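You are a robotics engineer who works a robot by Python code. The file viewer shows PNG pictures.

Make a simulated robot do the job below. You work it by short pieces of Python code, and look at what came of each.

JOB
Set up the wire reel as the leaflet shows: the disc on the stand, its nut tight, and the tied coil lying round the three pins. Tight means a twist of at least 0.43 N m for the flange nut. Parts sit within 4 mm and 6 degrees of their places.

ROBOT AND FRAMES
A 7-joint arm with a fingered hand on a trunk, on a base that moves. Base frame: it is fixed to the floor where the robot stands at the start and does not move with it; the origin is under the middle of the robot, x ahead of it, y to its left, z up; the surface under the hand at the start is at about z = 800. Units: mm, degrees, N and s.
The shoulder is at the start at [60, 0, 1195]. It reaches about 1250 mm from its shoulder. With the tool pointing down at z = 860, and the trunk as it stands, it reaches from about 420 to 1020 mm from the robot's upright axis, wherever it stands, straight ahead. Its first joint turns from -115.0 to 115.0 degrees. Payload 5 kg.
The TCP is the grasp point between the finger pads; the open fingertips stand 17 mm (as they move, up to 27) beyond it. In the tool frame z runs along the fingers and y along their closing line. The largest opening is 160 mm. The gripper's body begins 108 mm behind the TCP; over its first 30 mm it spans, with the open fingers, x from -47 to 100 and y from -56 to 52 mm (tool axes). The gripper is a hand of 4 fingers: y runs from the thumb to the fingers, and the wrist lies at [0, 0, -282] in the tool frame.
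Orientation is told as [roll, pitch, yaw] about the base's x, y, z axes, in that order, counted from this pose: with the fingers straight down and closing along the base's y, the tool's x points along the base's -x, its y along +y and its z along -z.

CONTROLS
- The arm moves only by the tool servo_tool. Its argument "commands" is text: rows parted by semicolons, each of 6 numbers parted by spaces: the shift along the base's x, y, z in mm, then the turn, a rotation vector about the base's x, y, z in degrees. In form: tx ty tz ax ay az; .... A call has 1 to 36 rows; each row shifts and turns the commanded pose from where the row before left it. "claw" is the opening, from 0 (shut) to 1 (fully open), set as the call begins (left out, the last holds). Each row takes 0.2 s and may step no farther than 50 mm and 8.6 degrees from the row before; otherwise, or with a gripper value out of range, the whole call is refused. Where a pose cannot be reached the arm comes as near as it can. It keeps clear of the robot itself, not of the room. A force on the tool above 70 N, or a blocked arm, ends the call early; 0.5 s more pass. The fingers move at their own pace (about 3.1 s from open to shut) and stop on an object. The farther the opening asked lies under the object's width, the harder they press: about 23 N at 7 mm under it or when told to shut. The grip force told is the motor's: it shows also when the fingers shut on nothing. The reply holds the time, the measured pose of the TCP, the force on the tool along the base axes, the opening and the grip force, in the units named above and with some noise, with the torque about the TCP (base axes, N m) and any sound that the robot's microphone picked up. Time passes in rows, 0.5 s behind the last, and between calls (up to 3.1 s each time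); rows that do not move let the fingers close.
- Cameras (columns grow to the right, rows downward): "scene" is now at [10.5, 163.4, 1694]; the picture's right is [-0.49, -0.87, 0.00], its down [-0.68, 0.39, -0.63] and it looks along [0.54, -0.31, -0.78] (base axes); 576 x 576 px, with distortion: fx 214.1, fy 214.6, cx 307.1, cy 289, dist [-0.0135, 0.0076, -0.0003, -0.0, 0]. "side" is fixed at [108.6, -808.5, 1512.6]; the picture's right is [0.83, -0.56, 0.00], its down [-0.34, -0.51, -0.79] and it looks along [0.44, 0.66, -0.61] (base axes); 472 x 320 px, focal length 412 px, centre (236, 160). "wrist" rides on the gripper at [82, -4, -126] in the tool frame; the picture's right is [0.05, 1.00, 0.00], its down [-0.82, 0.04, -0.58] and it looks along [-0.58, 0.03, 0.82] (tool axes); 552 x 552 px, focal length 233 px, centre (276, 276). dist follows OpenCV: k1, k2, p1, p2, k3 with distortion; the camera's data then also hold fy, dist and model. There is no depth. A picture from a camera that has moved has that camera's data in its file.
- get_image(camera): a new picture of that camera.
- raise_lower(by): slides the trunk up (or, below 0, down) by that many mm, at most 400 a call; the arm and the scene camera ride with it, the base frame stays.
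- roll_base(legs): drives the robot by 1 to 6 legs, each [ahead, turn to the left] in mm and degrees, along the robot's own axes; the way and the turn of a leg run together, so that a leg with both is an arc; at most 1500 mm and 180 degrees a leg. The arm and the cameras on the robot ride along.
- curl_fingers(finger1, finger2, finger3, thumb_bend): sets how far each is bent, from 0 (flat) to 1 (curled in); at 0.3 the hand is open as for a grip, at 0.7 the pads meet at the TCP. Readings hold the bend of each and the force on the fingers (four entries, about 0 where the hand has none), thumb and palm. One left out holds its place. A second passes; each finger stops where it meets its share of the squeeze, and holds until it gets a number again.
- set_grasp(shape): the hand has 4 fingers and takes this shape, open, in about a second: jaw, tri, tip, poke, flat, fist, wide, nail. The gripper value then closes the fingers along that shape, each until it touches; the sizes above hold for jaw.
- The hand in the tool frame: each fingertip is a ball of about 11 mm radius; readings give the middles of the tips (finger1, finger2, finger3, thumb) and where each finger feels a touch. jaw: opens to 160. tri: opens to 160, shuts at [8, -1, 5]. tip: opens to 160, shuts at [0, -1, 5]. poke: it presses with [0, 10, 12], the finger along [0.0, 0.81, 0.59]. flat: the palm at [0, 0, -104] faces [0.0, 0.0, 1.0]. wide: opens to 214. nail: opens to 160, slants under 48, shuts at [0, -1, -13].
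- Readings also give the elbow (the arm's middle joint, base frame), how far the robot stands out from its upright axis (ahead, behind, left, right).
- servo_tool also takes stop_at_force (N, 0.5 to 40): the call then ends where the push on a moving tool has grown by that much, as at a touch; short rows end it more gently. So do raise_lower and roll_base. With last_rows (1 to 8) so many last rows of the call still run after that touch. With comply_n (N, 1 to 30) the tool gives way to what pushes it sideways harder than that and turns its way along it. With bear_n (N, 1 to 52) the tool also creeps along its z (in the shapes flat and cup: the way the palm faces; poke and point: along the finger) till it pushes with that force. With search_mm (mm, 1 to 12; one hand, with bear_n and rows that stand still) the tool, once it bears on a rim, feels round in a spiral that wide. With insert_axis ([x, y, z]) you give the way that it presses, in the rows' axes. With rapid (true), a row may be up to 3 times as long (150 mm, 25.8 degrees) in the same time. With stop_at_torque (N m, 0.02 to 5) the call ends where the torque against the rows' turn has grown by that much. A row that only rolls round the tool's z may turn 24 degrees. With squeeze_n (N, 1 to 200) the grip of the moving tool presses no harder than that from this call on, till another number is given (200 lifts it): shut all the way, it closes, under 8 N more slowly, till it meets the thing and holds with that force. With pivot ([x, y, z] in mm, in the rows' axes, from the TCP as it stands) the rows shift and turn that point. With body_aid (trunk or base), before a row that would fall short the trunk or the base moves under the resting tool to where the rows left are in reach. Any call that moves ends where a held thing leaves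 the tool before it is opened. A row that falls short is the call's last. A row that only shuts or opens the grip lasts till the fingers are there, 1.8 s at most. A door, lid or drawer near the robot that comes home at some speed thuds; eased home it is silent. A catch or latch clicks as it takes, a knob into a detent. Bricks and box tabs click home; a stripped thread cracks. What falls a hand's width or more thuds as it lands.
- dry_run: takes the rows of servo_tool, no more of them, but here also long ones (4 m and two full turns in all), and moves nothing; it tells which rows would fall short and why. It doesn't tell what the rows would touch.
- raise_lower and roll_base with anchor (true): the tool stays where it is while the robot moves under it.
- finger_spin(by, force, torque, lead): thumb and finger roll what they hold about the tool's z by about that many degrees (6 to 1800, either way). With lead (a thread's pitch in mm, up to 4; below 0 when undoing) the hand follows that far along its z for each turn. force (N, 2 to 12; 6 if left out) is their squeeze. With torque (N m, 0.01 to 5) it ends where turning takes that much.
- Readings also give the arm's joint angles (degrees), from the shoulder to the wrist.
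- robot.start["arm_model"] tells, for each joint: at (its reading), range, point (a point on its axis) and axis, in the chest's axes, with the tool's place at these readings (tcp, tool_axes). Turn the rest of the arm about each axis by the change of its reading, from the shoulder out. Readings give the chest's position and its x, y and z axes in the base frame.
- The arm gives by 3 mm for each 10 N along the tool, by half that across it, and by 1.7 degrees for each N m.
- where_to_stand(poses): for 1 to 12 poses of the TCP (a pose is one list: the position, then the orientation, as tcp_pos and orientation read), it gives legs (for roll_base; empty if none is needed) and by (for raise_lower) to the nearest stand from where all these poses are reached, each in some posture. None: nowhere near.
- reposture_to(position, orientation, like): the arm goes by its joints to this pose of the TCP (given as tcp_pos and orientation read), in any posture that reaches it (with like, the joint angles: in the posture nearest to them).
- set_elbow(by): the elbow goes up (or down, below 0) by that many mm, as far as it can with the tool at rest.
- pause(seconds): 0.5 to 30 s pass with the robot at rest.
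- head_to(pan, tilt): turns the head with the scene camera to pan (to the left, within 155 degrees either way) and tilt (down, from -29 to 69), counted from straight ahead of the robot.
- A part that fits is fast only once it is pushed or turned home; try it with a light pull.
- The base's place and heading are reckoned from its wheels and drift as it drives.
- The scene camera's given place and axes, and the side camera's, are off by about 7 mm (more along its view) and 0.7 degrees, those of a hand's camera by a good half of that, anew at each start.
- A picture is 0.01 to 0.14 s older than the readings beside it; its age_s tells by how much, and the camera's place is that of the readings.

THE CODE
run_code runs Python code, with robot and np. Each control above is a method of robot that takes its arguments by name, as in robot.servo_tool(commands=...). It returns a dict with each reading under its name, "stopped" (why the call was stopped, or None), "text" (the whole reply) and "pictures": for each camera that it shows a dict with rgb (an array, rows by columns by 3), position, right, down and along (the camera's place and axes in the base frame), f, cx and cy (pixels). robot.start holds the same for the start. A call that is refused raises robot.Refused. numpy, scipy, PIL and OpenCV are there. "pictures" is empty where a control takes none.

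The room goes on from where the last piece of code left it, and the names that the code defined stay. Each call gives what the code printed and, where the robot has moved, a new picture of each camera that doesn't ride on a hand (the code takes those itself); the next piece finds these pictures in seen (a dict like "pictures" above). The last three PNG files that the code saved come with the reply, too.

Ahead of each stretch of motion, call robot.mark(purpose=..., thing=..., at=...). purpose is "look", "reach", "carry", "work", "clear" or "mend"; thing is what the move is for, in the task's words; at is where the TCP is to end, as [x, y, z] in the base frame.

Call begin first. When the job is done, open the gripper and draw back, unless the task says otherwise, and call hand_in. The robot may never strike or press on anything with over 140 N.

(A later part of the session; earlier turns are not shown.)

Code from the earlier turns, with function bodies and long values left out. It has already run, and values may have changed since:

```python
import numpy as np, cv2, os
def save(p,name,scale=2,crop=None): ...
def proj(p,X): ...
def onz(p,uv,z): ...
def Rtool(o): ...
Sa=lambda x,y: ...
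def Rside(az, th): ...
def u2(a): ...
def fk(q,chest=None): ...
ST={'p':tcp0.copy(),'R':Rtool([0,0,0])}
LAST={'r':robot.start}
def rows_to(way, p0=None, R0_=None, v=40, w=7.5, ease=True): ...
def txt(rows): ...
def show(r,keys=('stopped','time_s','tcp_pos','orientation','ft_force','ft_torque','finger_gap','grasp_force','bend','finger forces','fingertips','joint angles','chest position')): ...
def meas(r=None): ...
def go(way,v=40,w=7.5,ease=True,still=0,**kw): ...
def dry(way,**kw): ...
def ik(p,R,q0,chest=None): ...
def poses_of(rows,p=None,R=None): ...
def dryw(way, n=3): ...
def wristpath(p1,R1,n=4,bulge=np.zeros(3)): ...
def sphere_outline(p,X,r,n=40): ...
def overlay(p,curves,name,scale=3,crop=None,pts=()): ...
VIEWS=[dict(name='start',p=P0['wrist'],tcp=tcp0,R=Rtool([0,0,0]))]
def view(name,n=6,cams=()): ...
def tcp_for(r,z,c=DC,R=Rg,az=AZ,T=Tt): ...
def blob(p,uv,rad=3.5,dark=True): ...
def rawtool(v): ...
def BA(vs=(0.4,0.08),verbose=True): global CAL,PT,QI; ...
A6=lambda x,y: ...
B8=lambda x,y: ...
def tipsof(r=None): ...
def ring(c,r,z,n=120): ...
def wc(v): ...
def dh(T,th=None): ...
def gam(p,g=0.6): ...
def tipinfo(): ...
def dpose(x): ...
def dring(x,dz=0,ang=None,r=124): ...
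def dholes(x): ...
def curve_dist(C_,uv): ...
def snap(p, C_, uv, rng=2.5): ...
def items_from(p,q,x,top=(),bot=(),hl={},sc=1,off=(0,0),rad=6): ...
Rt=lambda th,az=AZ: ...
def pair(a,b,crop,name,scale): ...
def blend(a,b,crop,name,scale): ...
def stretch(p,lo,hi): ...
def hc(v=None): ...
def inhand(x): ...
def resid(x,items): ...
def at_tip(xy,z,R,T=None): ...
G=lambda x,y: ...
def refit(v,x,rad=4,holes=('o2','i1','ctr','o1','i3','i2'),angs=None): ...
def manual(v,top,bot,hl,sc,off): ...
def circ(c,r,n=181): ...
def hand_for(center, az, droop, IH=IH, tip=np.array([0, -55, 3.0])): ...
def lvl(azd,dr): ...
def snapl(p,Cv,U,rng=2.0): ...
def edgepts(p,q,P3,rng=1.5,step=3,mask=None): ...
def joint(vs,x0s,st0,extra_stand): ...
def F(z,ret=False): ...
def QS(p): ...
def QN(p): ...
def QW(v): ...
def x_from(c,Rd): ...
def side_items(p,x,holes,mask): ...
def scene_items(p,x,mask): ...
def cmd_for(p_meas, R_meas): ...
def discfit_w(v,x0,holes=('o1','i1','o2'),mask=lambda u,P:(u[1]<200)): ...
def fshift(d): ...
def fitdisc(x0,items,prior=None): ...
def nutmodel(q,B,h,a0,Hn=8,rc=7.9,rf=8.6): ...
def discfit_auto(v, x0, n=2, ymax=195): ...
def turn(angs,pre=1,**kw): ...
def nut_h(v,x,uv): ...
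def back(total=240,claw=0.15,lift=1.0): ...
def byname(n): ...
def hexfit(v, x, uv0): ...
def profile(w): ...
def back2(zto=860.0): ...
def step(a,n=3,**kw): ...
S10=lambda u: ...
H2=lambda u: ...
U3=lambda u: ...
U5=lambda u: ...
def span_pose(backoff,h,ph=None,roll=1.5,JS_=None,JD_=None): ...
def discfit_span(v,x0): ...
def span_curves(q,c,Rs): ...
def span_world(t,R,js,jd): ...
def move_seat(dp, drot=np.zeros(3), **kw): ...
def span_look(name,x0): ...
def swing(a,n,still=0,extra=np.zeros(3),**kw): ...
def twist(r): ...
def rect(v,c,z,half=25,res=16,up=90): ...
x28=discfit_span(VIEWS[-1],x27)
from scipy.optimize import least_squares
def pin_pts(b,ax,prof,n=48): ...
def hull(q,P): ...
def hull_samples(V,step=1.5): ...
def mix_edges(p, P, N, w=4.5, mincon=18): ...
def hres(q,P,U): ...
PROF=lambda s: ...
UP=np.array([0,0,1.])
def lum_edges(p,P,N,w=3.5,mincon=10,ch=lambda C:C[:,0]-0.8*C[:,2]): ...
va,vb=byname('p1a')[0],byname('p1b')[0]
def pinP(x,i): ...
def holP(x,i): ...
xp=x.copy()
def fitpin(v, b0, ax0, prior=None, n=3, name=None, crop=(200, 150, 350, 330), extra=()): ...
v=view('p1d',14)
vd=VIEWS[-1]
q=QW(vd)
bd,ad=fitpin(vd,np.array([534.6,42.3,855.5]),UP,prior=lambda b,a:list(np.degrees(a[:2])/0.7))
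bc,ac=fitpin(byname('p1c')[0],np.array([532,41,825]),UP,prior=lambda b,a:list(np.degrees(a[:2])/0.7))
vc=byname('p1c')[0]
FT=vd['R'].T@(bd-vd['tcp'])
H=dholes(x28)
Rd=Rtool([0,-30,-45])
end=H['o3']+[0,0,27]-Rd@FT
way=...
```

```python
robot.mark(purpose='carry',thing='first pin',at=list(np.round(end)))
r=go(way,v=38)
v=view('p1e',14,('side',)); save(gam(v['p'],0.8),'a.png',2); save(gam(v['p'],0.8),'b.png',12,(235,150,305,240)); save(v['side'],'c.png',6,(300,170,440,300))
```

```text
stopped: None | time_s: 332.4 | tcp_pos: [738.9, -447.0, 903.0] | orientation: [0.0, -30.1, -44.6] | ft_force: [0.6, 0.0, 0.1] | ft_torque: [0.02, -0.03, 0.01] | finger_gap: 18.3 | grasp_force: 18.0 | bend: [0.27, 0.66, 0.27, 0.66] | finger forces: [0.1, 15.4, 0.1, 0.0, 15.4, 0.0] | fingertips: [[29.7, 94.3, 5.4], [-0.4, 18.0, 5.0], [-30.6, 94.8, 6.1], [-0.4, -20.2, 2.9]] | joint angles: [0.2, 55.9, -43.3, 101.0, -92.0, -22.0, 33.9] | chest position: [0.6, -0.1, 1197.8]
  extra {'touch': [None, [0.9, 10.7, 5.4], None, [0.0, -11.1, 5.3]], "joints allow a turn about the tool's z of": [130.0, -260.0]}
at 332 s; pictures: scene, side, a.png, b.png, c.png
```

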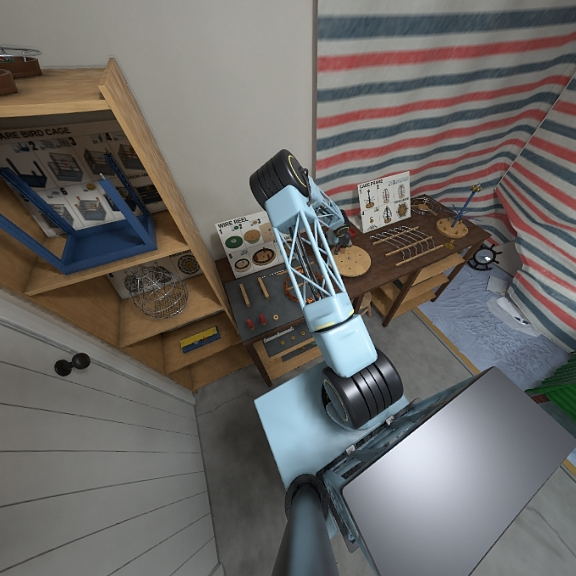

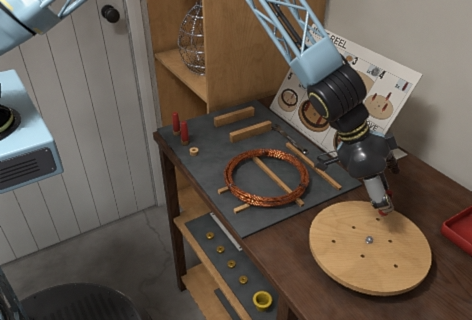

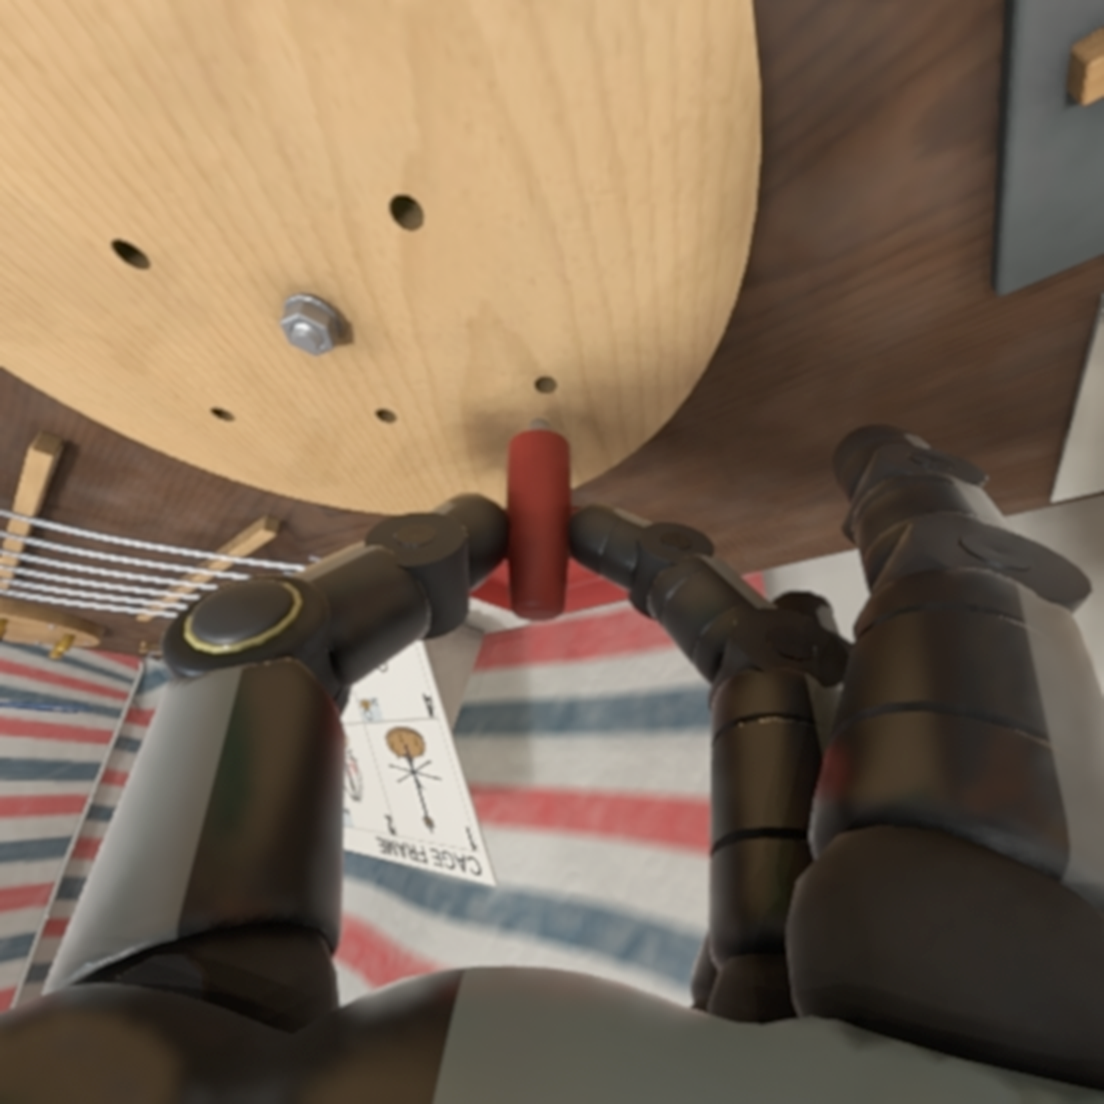

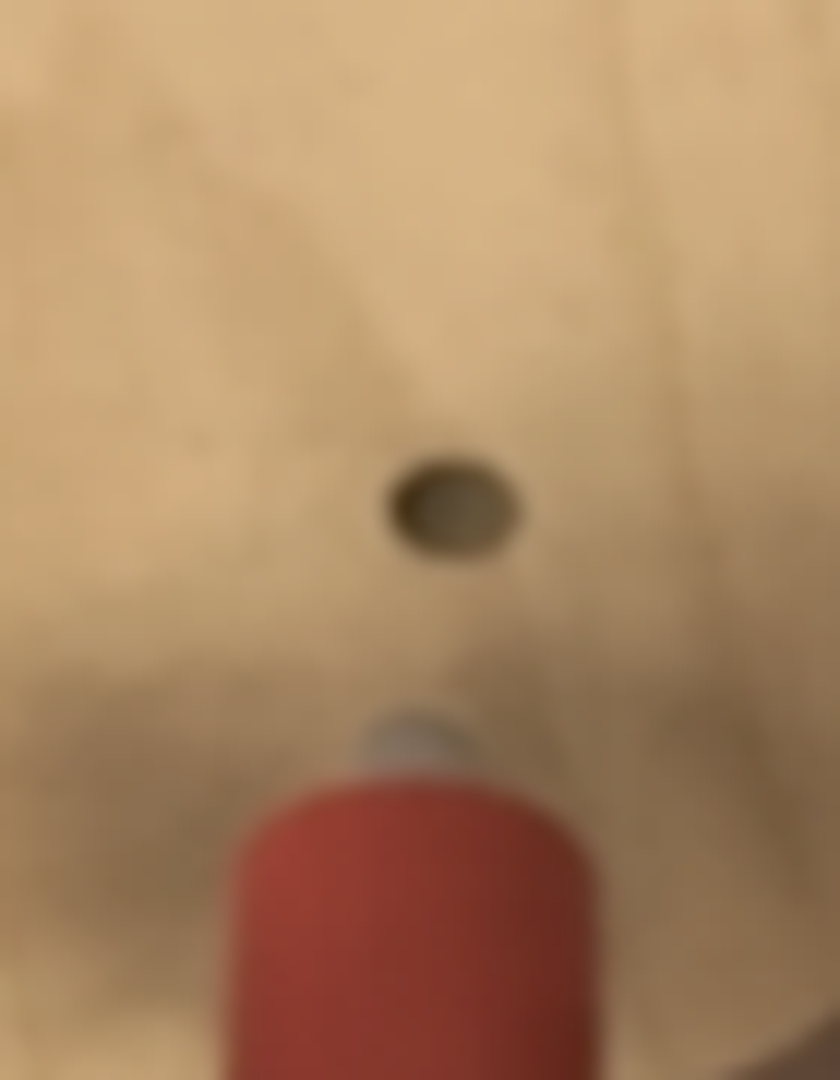

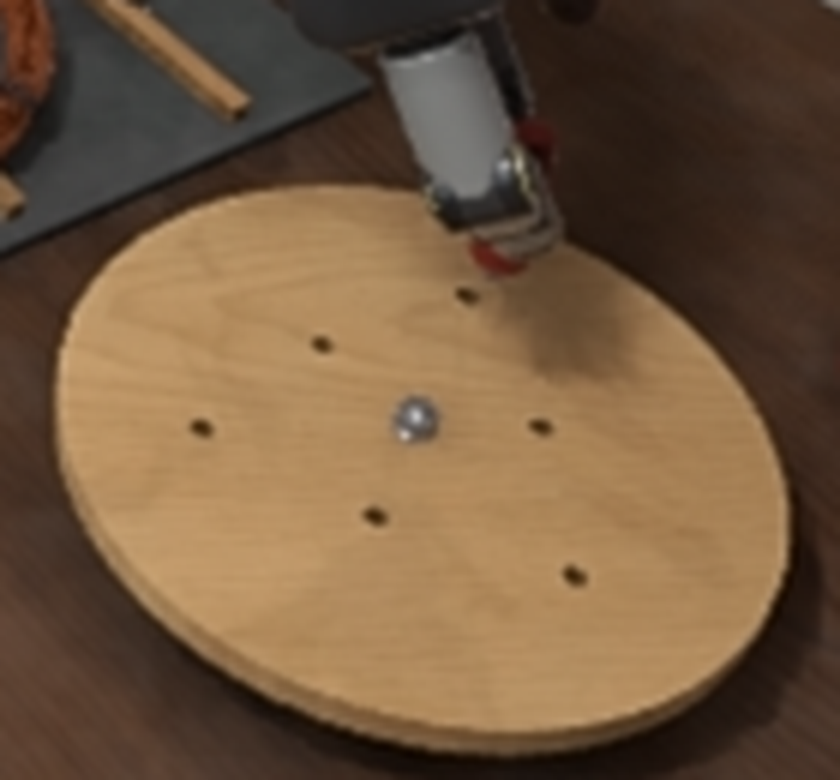

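```python
def hole_c(v,q,P,z,r0=4.2):
    # a hole's middle from its edge, on the plane of the disc
    c=np.array(P,float)
    for it in range(3):
        V,_=hull(q,circ(c,r0)); Pp,N=hull_samples(V,0.7)
        E=lum_edges(v['p'],Pp,N,w=2.5 if it else 3.5,ch=lambda C:-C[:,0])
        if len(E)<12: return None
        o=least_squares(lambda y:hres(q,circ(np.r_[y[:2],c[2]],y[2]),E),np.r_[c[:2],r0],loss='soft_l1',f_scale=0.3); c=np.r_[o.x[:2],c[2]]; r0=o.x[2]
    return proj(q,c),r0
def discfit_pin(v,x0,keys,rim,n=3,name=None):
    q=QW(v); x=np.array(x0,float)
    for i in range(n):
        H=dholes(x); it=[]; rr=[]
        for k in keys:
            u=blob(v['p'],proj(q,H[k]),11)
            h=hole_c(v,q,onz(q,u,H[k][2]),H[k][2])
            if h is not None: u=h[0]; rr.append(round(h[1],2))
            it.append((q,k,u,0.25))
        it+=[(q,'top',u,0.6) for u in edgepts(v['p'],q,dring(x),4 if i==0 else 3,3,rim)]
        x=fitdisc(x,it)
    print('hole radii',rr)
    if name: overlay(gam(v['p'],0.8),[proj(q,dring(x))]+[proj(q,circ(h,4.2)) for h in dholes(x).values()],name,2.5,(0,0,552,340),pts=[i[2] for i in it])
    return x,{i[1]:i[2] for i in it if i[1]!='top'}
ve=VIEWS[-1]
x29,hu=discfit_pin(ve,x28,('o3','o1','i1','i2','i3'),lambda u,P:(5<u[0]<215 and u[1]<270) or (u[0]>295 and 3<u[1]<245),name='a.png')
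q=QW(ve); H=dholes(x29); hp=onz(q,hu['o3'],H['o3'][2]); print(H['o3'],hp)
be,ae=fitpin(ve,ve['tcp']+ve['R']@FT,UP,prior=lambda b,a:list(np.degrees(a[:2])/0.7),name='b.png')
print('foot in tool',ve['R'].T@(be-ve['tcp']),'FT',FT)
print('hole - foot',hp-(ve['tcp']+ve['R']@FT),hp-be)
```

```text
disc [ 670.29 -477.2   842.39    0.05   -0.49   28.6 ] rms 0.89 sd [0.09 0.11 0.15 0.11 0.14 0.11]
disc [ 670.29 -477.2   842.38    0.06   -0.48   28.59] rms 0.88 sd [0.09 0.11 0.15 0.11 0.14 0.11]
disc [ 670.29 -477.2   842.38    0.05   -0.48   28.59] rms 0.89 sd [0.09 0.11 0.15 0.11 0.14 0.11]
hole radii [np.float64(3.93), np.float64(3.64), np.float64(3.91), np.float64(3.73), np.float64(4.05)]
[ 737.29 -443.51  842.96] [ 736.66 -443.81  842.96]
pin foot [ 740.25 -449.28  866.01] axis(deg off up) [1.32 0.25] sd [0.38 0.34 0.43 1.35 0.62] rms px 0.43 104
foot in tool [16.34 -0.68 33.29] FT [16.86 -0.66 32.6 ]
hole - foot [ -3.03   4.9  -23.38] [ -3.59   5.48 -23.04]
at 332 s; pictures: a.png, b.png
```

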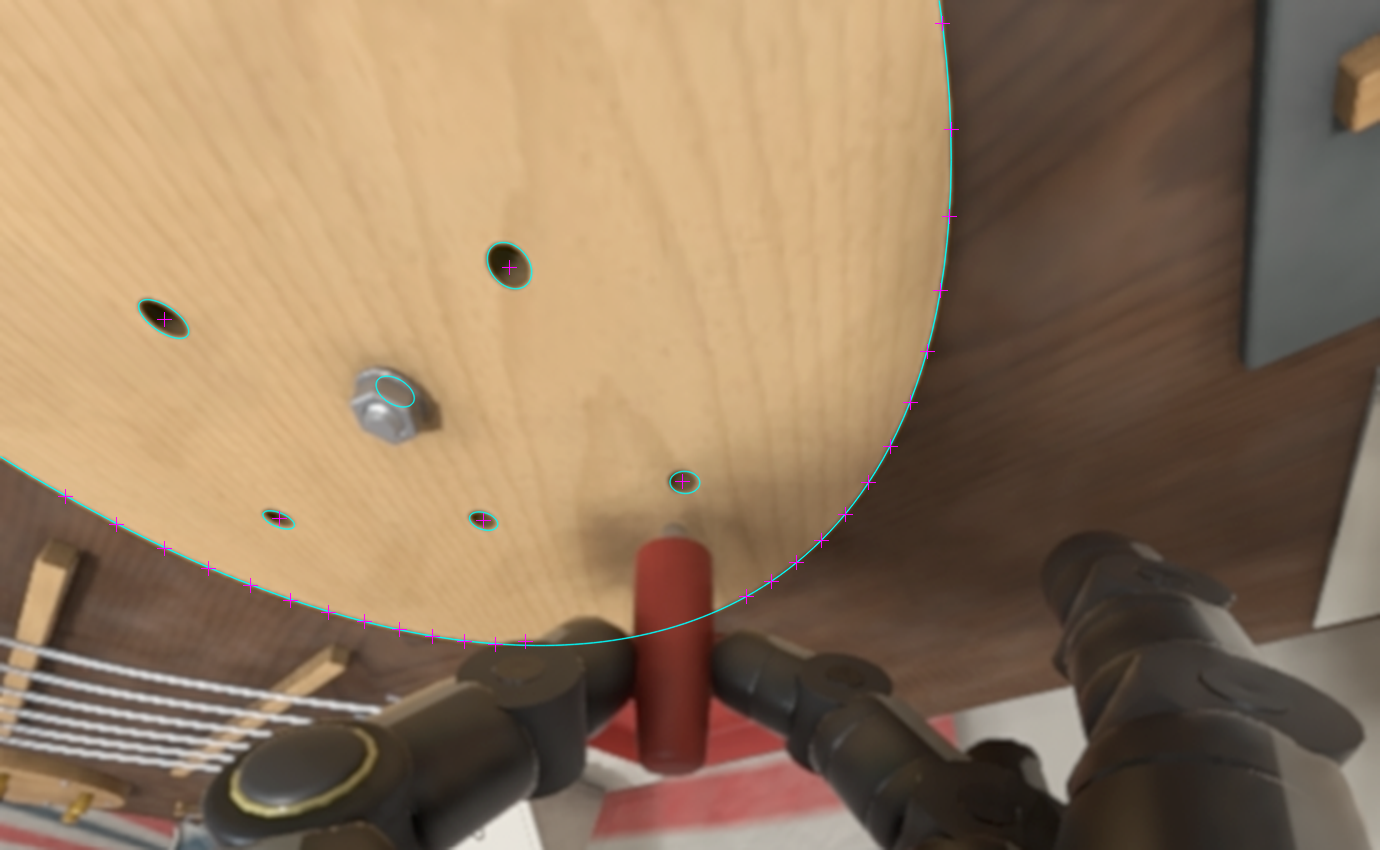

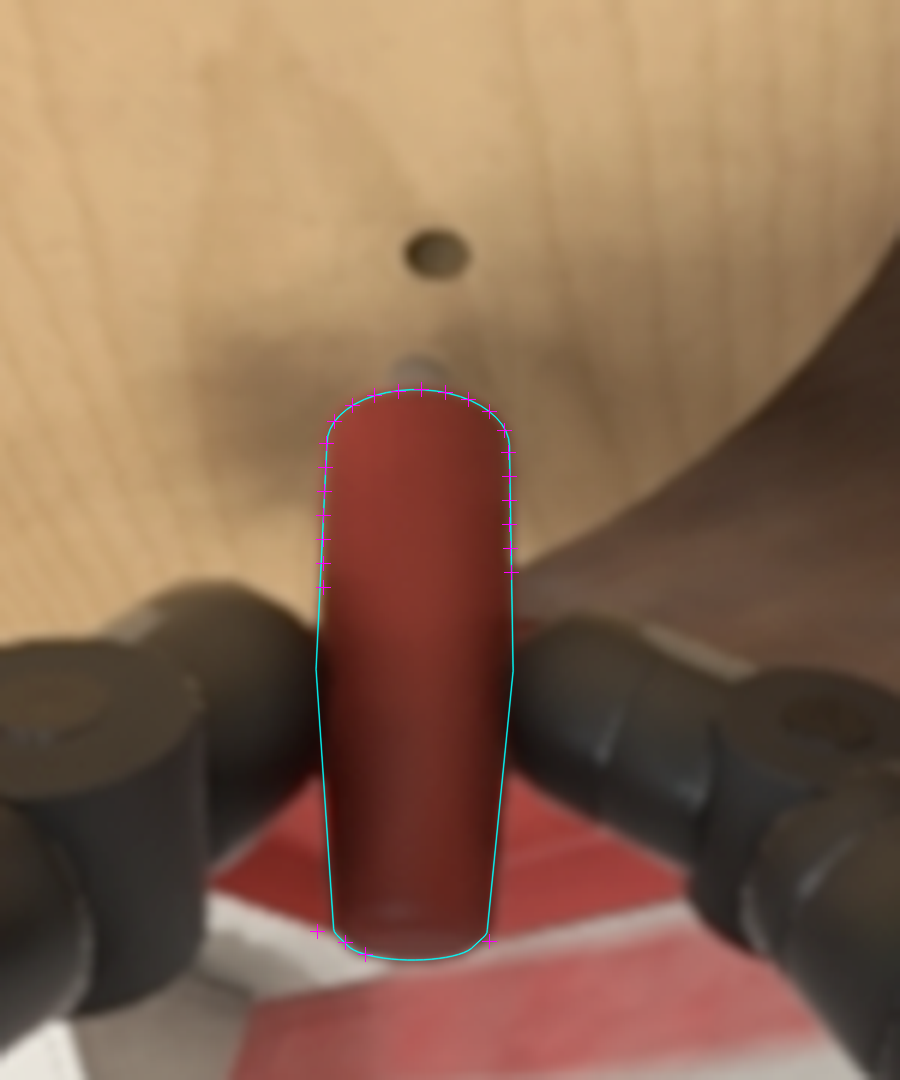

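```python
q=QW(vd); ft=vd['tcp']+vd['R']@FT
for L in (9,10,11,12,13): print(L,proj(q,circ(ft-[0,0,L],3.6))[:,1].min())
def pegview(v,x0,key,keys,rim,FT,L=10.5,name='b.png'):
    x,hu=discfit_pin(v,x0,keys,rim,n=2); q=QW(v); H=dholes(x)
    hp=onz(q,hu[key],H[key][2]) if key in hu else H[key]
    ft=v['tcp']+v['R']@FT; e=hp-ft; yaw=np.radians(v['r']['orientation'][2]); f=np.array([np.cos(yaw),np.sin(yaw),0]); l=np.array([-f[1],f[0],0])
    print('hole',hp,'model',H[key],'hole - foot',e,'fwd',round(e@f,2),'left',round(e@l,2),'peg tip above',round(-e[2]-L,2))
    overlay(gam(v['p'],0.8),[proj(q,circ(hp,4)),proj(q,circ(ft-[0,0,L],3.7)),proj(q,circ(ft,10.48))],name,18,(245,183,297,235))
    save(gam(v['p'],0.8),'c.png',18,(245,183,297,235))
    return x,e
p0=ST['p'].copy()
r=go([(p0+[-3.0,4.9,-4],None),(p0+[-3.0,4.9,-9.5],None)],v=4)
v=view('p1f',14)
RIM3=lambda u,P:(5<u[0]<215 and u[1]<270) or (u[0]>295 and 3<u[1]<245)
x30,e=pegview(v,x29,'o3',('o1','i1','i2','i3'),RIM3,FT)
```

```text
9 210.4535592465131
10 209.3107442350901
11 208.17389090957215
12 207.04295274112252
13 205.91788368383607
stopped: None | time_s: 333.8 | tcp_pos: [735.8, -440.1, 896.6] | orientation: [0.0, -30.1, -44.6] | ft_force: [0.7, 0.7, -0.7] | ft_torque: [-0.02, -0.01, -0.01] | finger_gap: 18.3 | grasp_force: 18.1 | bend: [0.27, 0.66, 0.27, 0.66] | finger forces: [0.0, 15.4, 0.0, 0.1, 15.4, 0.1] | fingertips: [[29.7, 94.3, 5.4], [-0.4, 18.0, 5.0], [-30.6, 94.8, 6.1], [-0.4, -20.2, 2.9]] | joint angles: [0.1, 55.7, -42.4, 102.2, -89.2, -21.0, 31.0] | chest position: [0.7, -0.1, 1197.8]
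  extra {'touch': [None, [0.8, 11.4, 6.3], None, [0.7, -10.7, 5.3]], "joints allow a turn about the tool's z of": [140.0, -200.0]}
disc [ 671.08 -477.75  842.92    0.07   -0.47   28.53] rms 0.89 sd [0.11 0.12 0.15 0.1  0.14 0.12]
disc [ 671.08 -477.8   842.89    0.07   -0.48   28.53] rms 0.88 sd [0.1  0.11 0.14 0.1  0.14 0.11]
hole radii [np.float64(3.66), np.float64(3.86), np.float64(3.68), np.float64(4.01)]
hole [ 738.13 -444.19  843.49] model [ 738.13 -444.19  843.49] hole - foot [  1.53  -2.38 -16.45] fwd 2.76 left -0.62 peg tip above 5.95
at 334 s; pictures: scene, side, b.png, c.png
```

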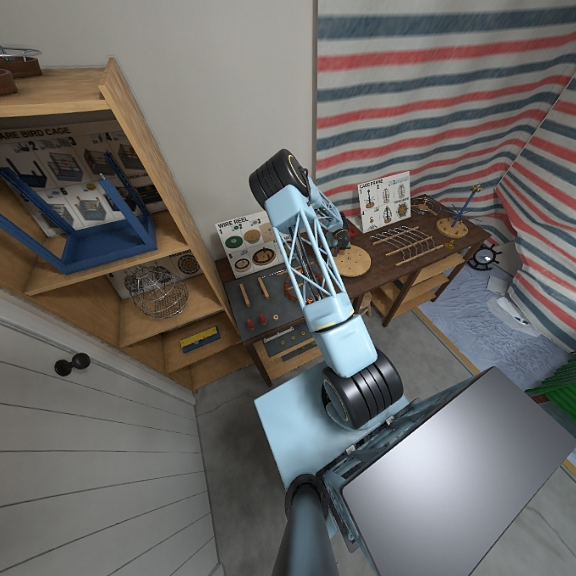

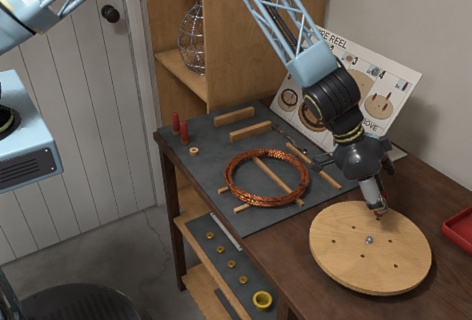

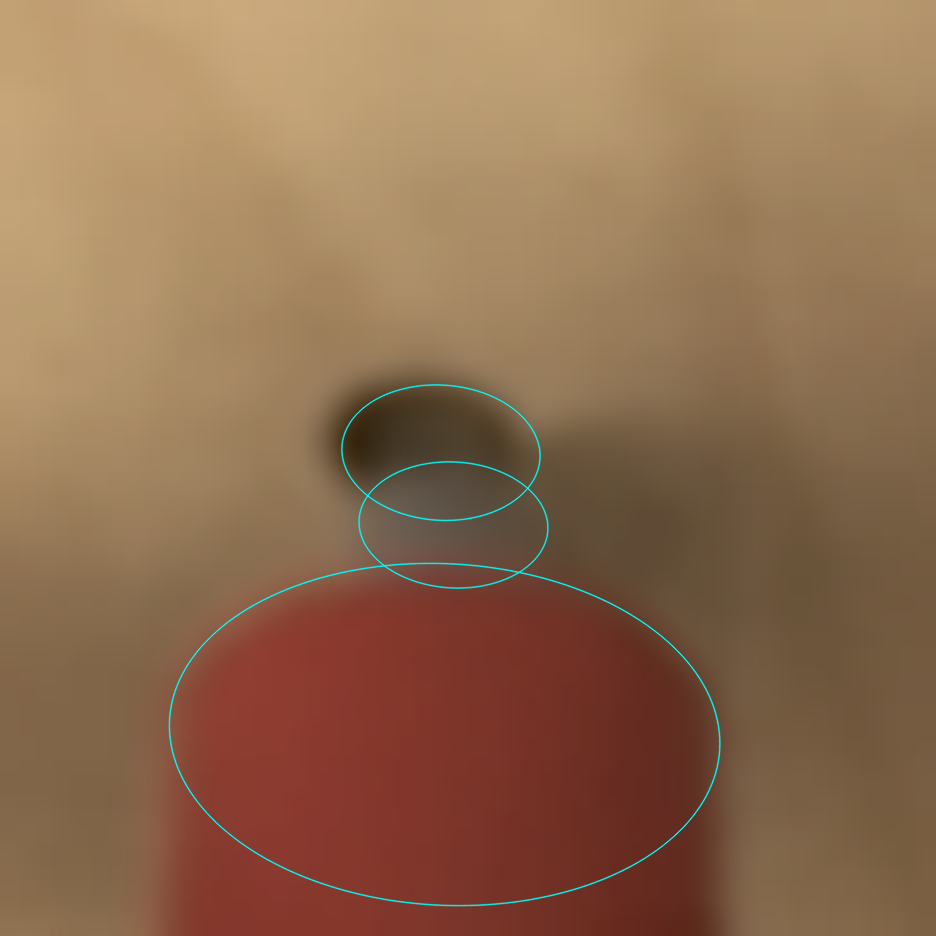

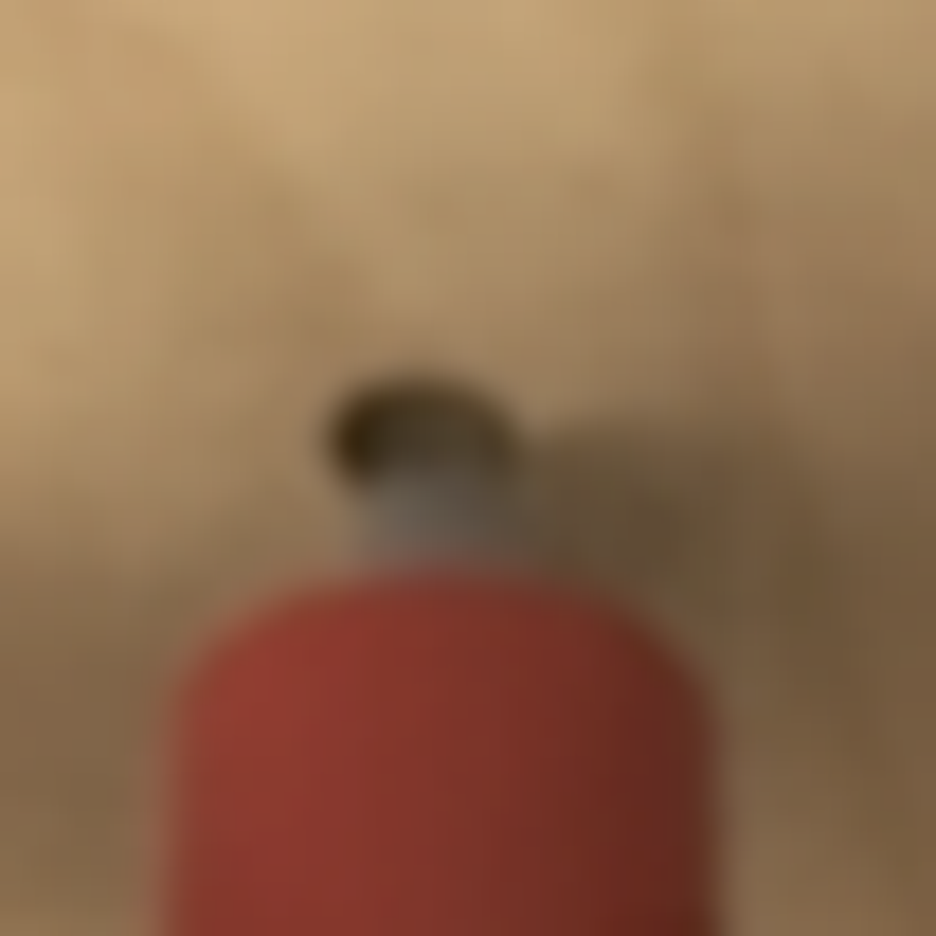

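```python
DH=np.array([-0.63,-0.3,0])
r=go([(ST['p']+[0.7,-2.0,-3.0],None)],v=2,ease=False)
v=view('p1g',14)
x31,e=pegview(v,x30,'o3',('o1','i1','i2','i3'),RIM3,FT); print(e+DH, ST['p']-v['tcp'])
```

```text
stopped: None | time_s: 334.5 | tcp_pos: [736.7, -439.8, 893.9] | orientation: [0.0, -30.1, -44.6] | ft_force: [0.0, 0.0, 0.1] | ft_torque: [-0.01, 0.03, 0.0] | finger_gap: 18.3 | grasp_force: 18.0 | bend: [0.27, 0.66, 0.27, 0.66] | finger forces: [0.0, 15.5, 0.0, 0.0, 15.4, 0.0] | fingertips: [[29.7, 94.3, 5.4], [-0.4, 18.0, 5.0], [-30.6, 94.8, 6.1], [-0.4, -20.2, 2.9]] | joint angles: [0.2, 56.0, -42.3, 102.0, -89.1, -21.0, 31.0] | chest position: [0.9, -0.2, 1197.8]
  extra {'touch': [None, [1.0, 11.2, 6.5], None, [0.4, -10.0, 5.7]], "joints allow a turn about the tool's z of": [140.0, -200.0]}
disc [ 670.81 -476.88  842.67    0.07   -0.56   28.51] rms 1.13 sd [0.09 0.1  0.13 0.1  0.15 0.11]
disc [ 670.81 -476.89  842.65    0.07   -0.56   28.51] rms 1.0 sd [0.09 0.11 0.14 0.1  0.15 0.11]
hole radii [np.float64(3.6), np.float64(3.87), np.float64(3.68), np.float64(4.01)]
hole [ 737.86 -443.3   843.35] model [ 737.86 -443.3   843.35] hole - foot [  0.37  -1.79 -13.9 ] fwd 1.52 left -1.02 peg tip above 3.4
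[ -0.26  -2.09 -13.9 ] [-2.38  0.1   0.48]
at 334 s; pictures: scene, side, b.png, c.png
```

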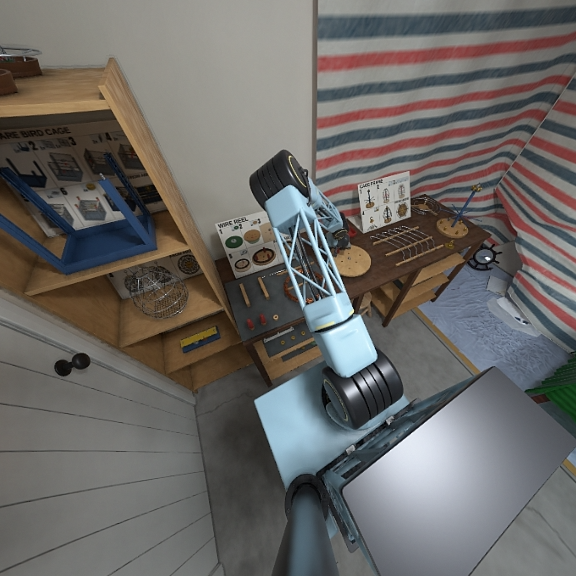

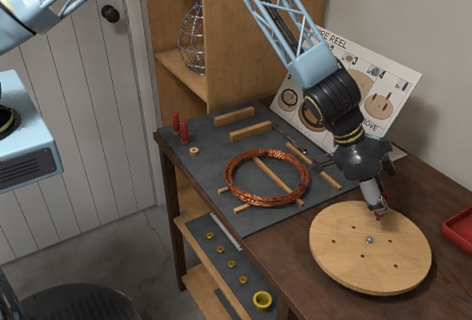

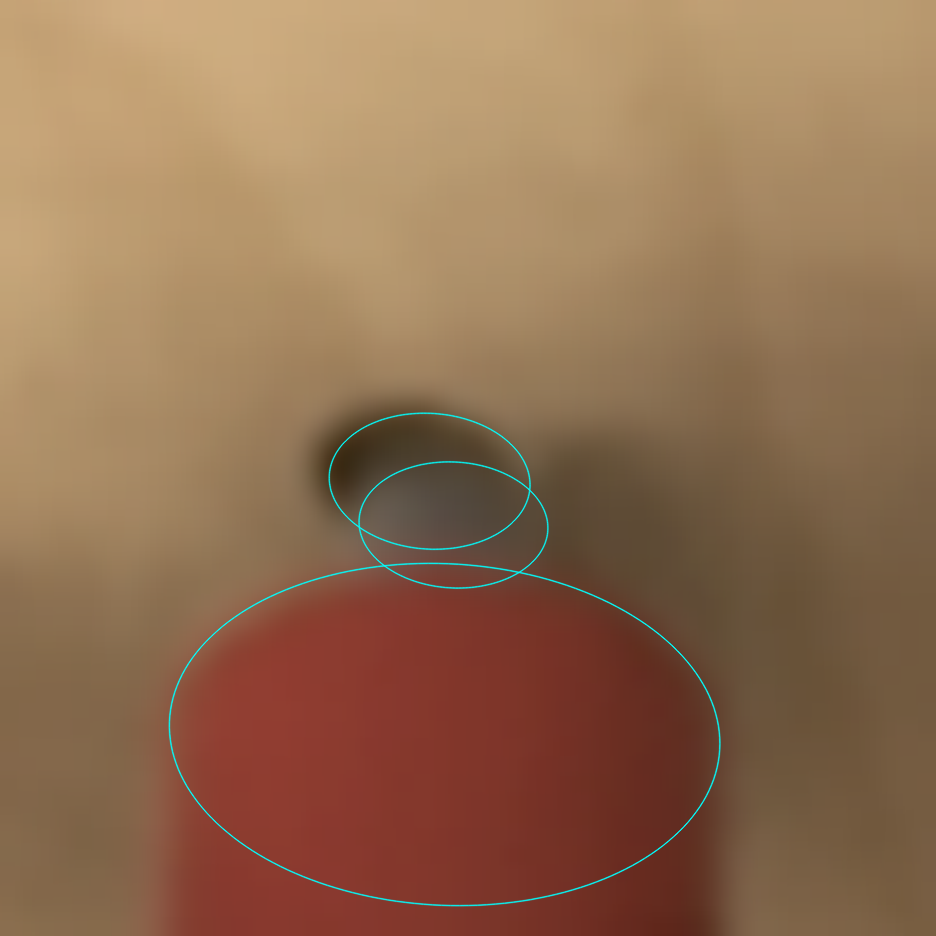

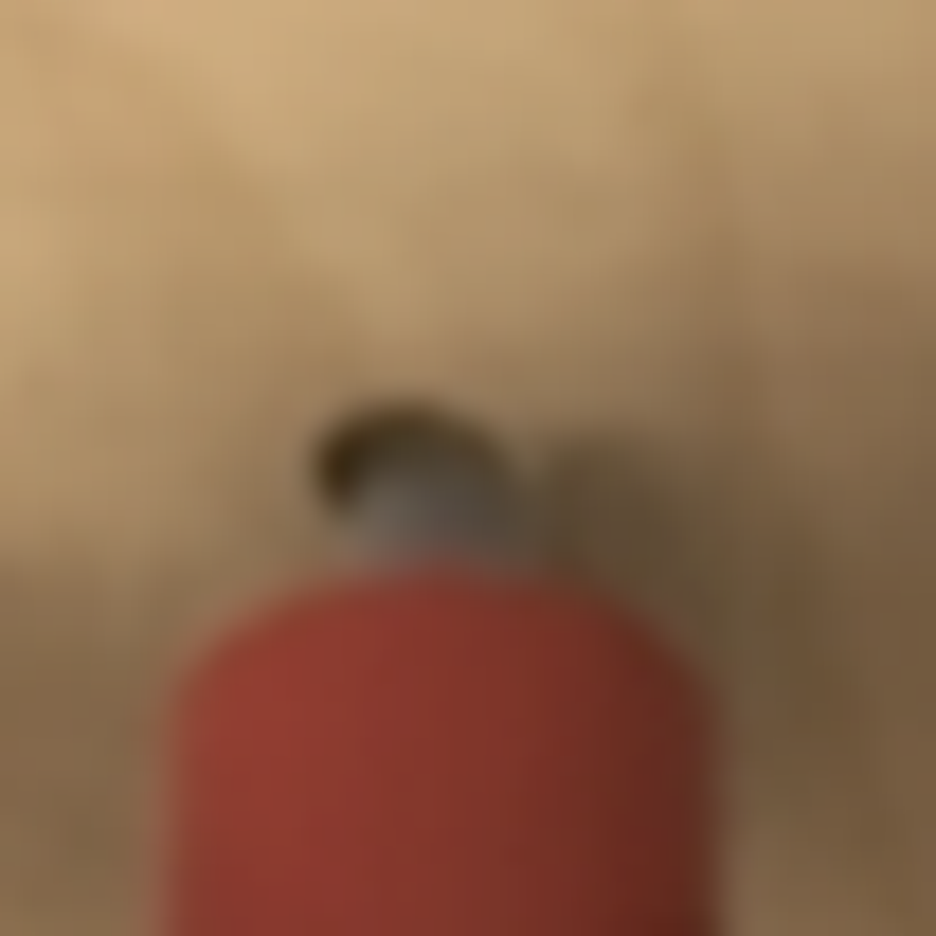

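```python
robot.mark(purpose='work',thing='first pin into its hole',at=[736.5,-442,880])
def rowsgo(rows,**kw):
    rows=np.array([np.r_[r_,np.zeros(6-len(r_))] for r_ in rows]); r=robot.servo_tool(commands=txt(rows),**kw); LAST['r']=r
    if r['stopped'] or 'bear_n' in kw or 'comply_n' in kw: ST['p'],ST['R']=meas(r)
    else: ST['p']=ST['p']+rows[:,:3].sum(0)
    show(r); return r
r=rowsgo([[-0.3,-1.3,-0.6],[-0.2,-0.9,-0.8],[0,0,-0.8]]+[[0,0,-1.0]]*3+[[0,0,-1.4]]*3,stop_at_force=3.5)
v=view('p1h',14)
x32,e=pegview(v,x31,'o3',('o1','i1','i2','i3'),RIM3,FT); print(e+DH, ST['p']-v['tcp'])
```

```text
stopped: stopped in row 9: the force on the tool changed by as much as was asked; the commanded pose now lies on the row's line, as far along as the tool got | time_s: 336.7 | tcp_pos: [734.7, -443.1, 888.5] | orientation: [0.1, -30.1, -44.7] | ft_force: [-0.3, 0.2, 1.8] | ft_torque: [0.01, -0.03, -0.03] | finger_gap: 18.3 | grasp_force: 18.0 | bend: [0.27, 0.66, 0.27, 0.66] | finger forces: [0.0, 16.0, 0.1, 0.1, 15.9, 0.0] | fingertips: [[29.7, 94.3, 5.4], [-0.4, 18.0, 5.0], [-30.6, 94.8, 6.1], [-0.4, -20.2, 2.9]] | joint angles: [0.8, 56.4, -41.9, 101.8, -88.0, -20.9, 29.8] | chest position: [0.7, -0.1, 1197.8]
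  extra {'touch': [None, [0.7, 11.6, 6.5], None, [0.5, -9.7, 4.3]], "joints allow a turn about the tool's z of": [140.0, -220.0], 'stopped in row 9': "the force on the tool changed by as much as was asked; the commanded pose now lies on the row's line, as far along as the tool got"}
disc [ 669.82 -477.26  843.26   -0.75    1.32   28.65] rms 0.77 sd [0.07 0.09 0.14 0.1  0.17 0.1 ]
disc [ 669.86 -477.24  843.22   -0.94    1.8    28.59] rms 0.56 sd [0.08 0.11 0.12 0.1  0.15 0.11]
hole radii [np.float64(3.69), np.float64(3.96), np.float64(3.65), np.float64(3.99)]
hole [ 736.83 -443.57  840.56] model [ 736.83 -443.57  840.56] hole - foot [  1.29   1.19 -11.29] fwd 0.08 left 1.76 peg tip above 0.79
[  0.66   0.89 -11.29] [0. 0. 0.]
at 337 s; pictures: scene, side, b.png, c.png
```

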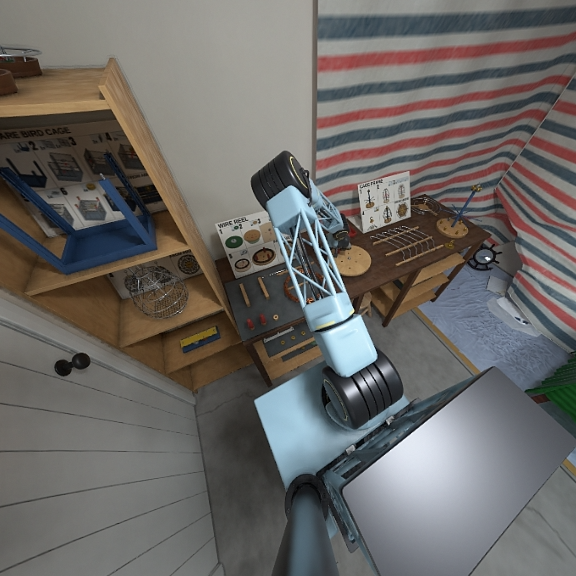

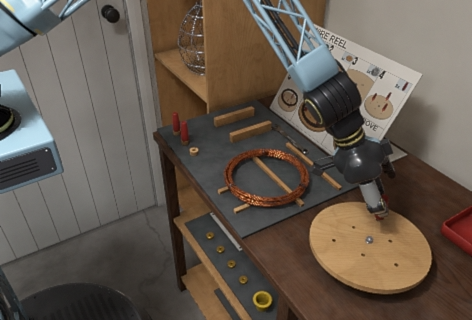

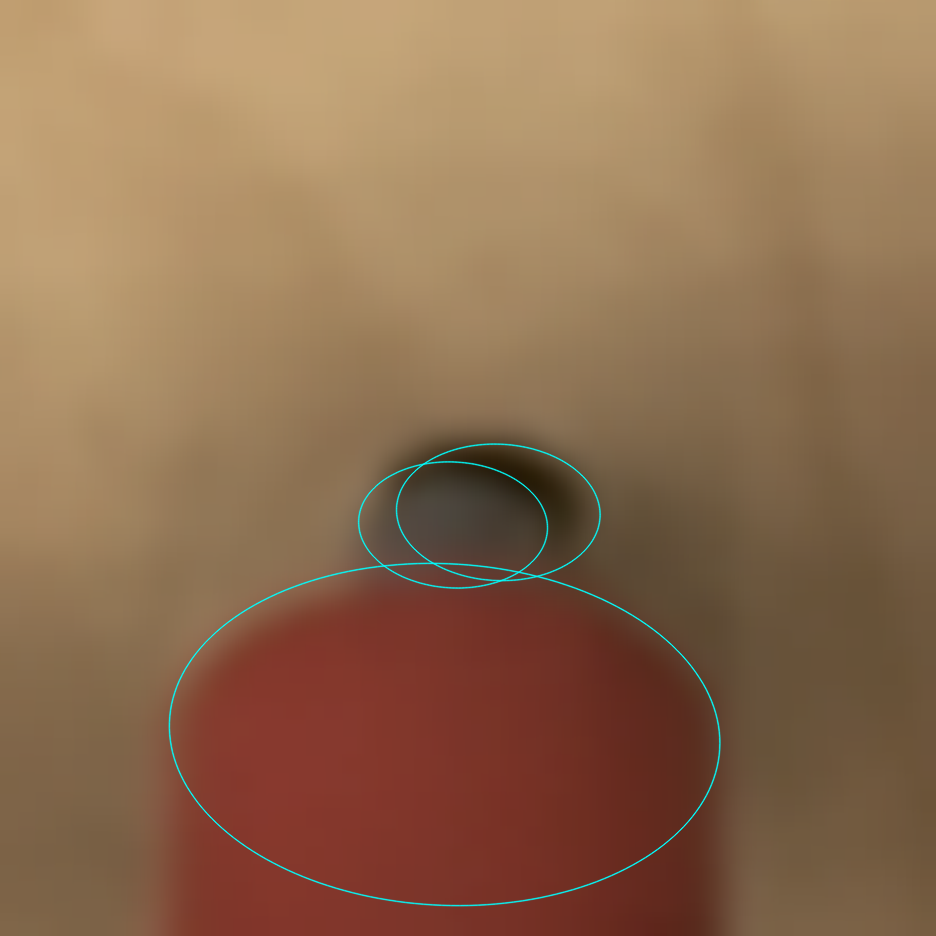

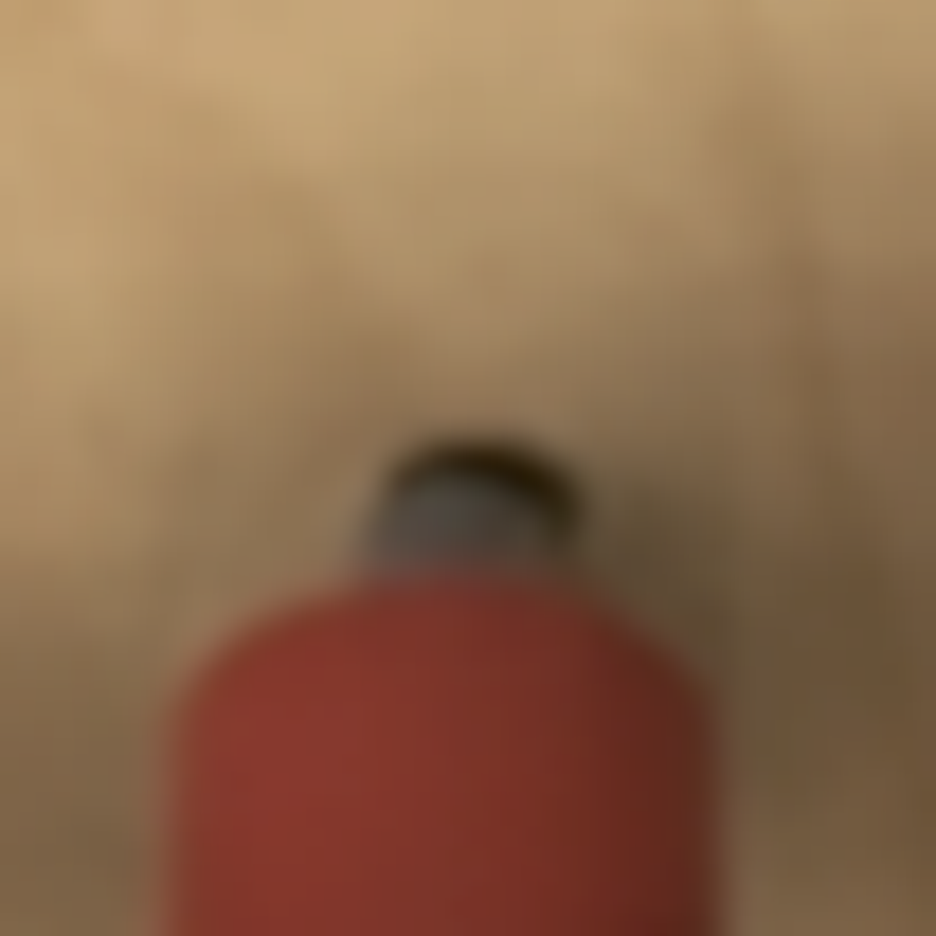

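```python
r=rowsgo([[0.25,0.9,0],[0.2,0.8,-0.2],[0,0,0],[0,0,0]])
v=view('p1i',14)
x33,e=pegview(v,x32,'o3',('o1','i1','i2','i3'),RIM3,FT); print(e+DH, ST['p']-v['tcp'])
```

```text
stopped: None | time_s: 337.5 | tcp_pos: [735.6, -441.3, 888.8] | orientation: [0.1, -30.1, -44.7] | ft_force: [0.4, 0.4, 2.7] | ft_torque: [-0.01, 0.01, -0.03] | finger_gap: 18.3 | grasp_force: 18.1 | bend: [0.27, 0.66, 0.27, 0.66] | finger forces: [0.0, 15.7, 0.0, 0.1, 16.2, 0.1] | fingertips: [[29.7, 94.3, 5.4], [-0.4, 18.0, 5.0], [-30.6, 94.8, 6.1], [-0.4, -20.2, 2.9]] | joint angles: [0.7, 56.2, -41.9, 102.0, -87.9, -20.8, 29.6] | chest position: [0.7, -0.1, 1197.8]
  extra {'mean force': [0.42, -0.13, 1.15], 'touch': [None, [1.6, 11.1, 5.8], None, [-0.2, -10.3, 4.9]], "joints allow a turn about the tool's z of": [140.0, -220.0]}
disc [ 671.47 -476.24  842.43   -0.62    1.05   28.61] rms 0.52 sd [0.07 0.1  0.12 0.09 0.15 0.09]
disc [ 671.45 -476.05  842.56   -0.62    1.14   28.61] rms 0.56 sd [0.09 0.09 0.13 0.1  0.15 0.11]
hole radii [np.float64(3.71), np.float64(3.92), np.float64(3.68), np.float64(4.01)]
hole [ 738.43 -442.35  840.86] model [ 738.43 -442.35  840.86] hole - foot [  2.     0.62 -11.29] fwd 0.99 left 1.85 peg tip above 0.79
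[  1.37   0.32 -11.29] [-0.45 -0.1  -0.5 ]
at 338 s; pictures: scene, side, b.png, c.png
```

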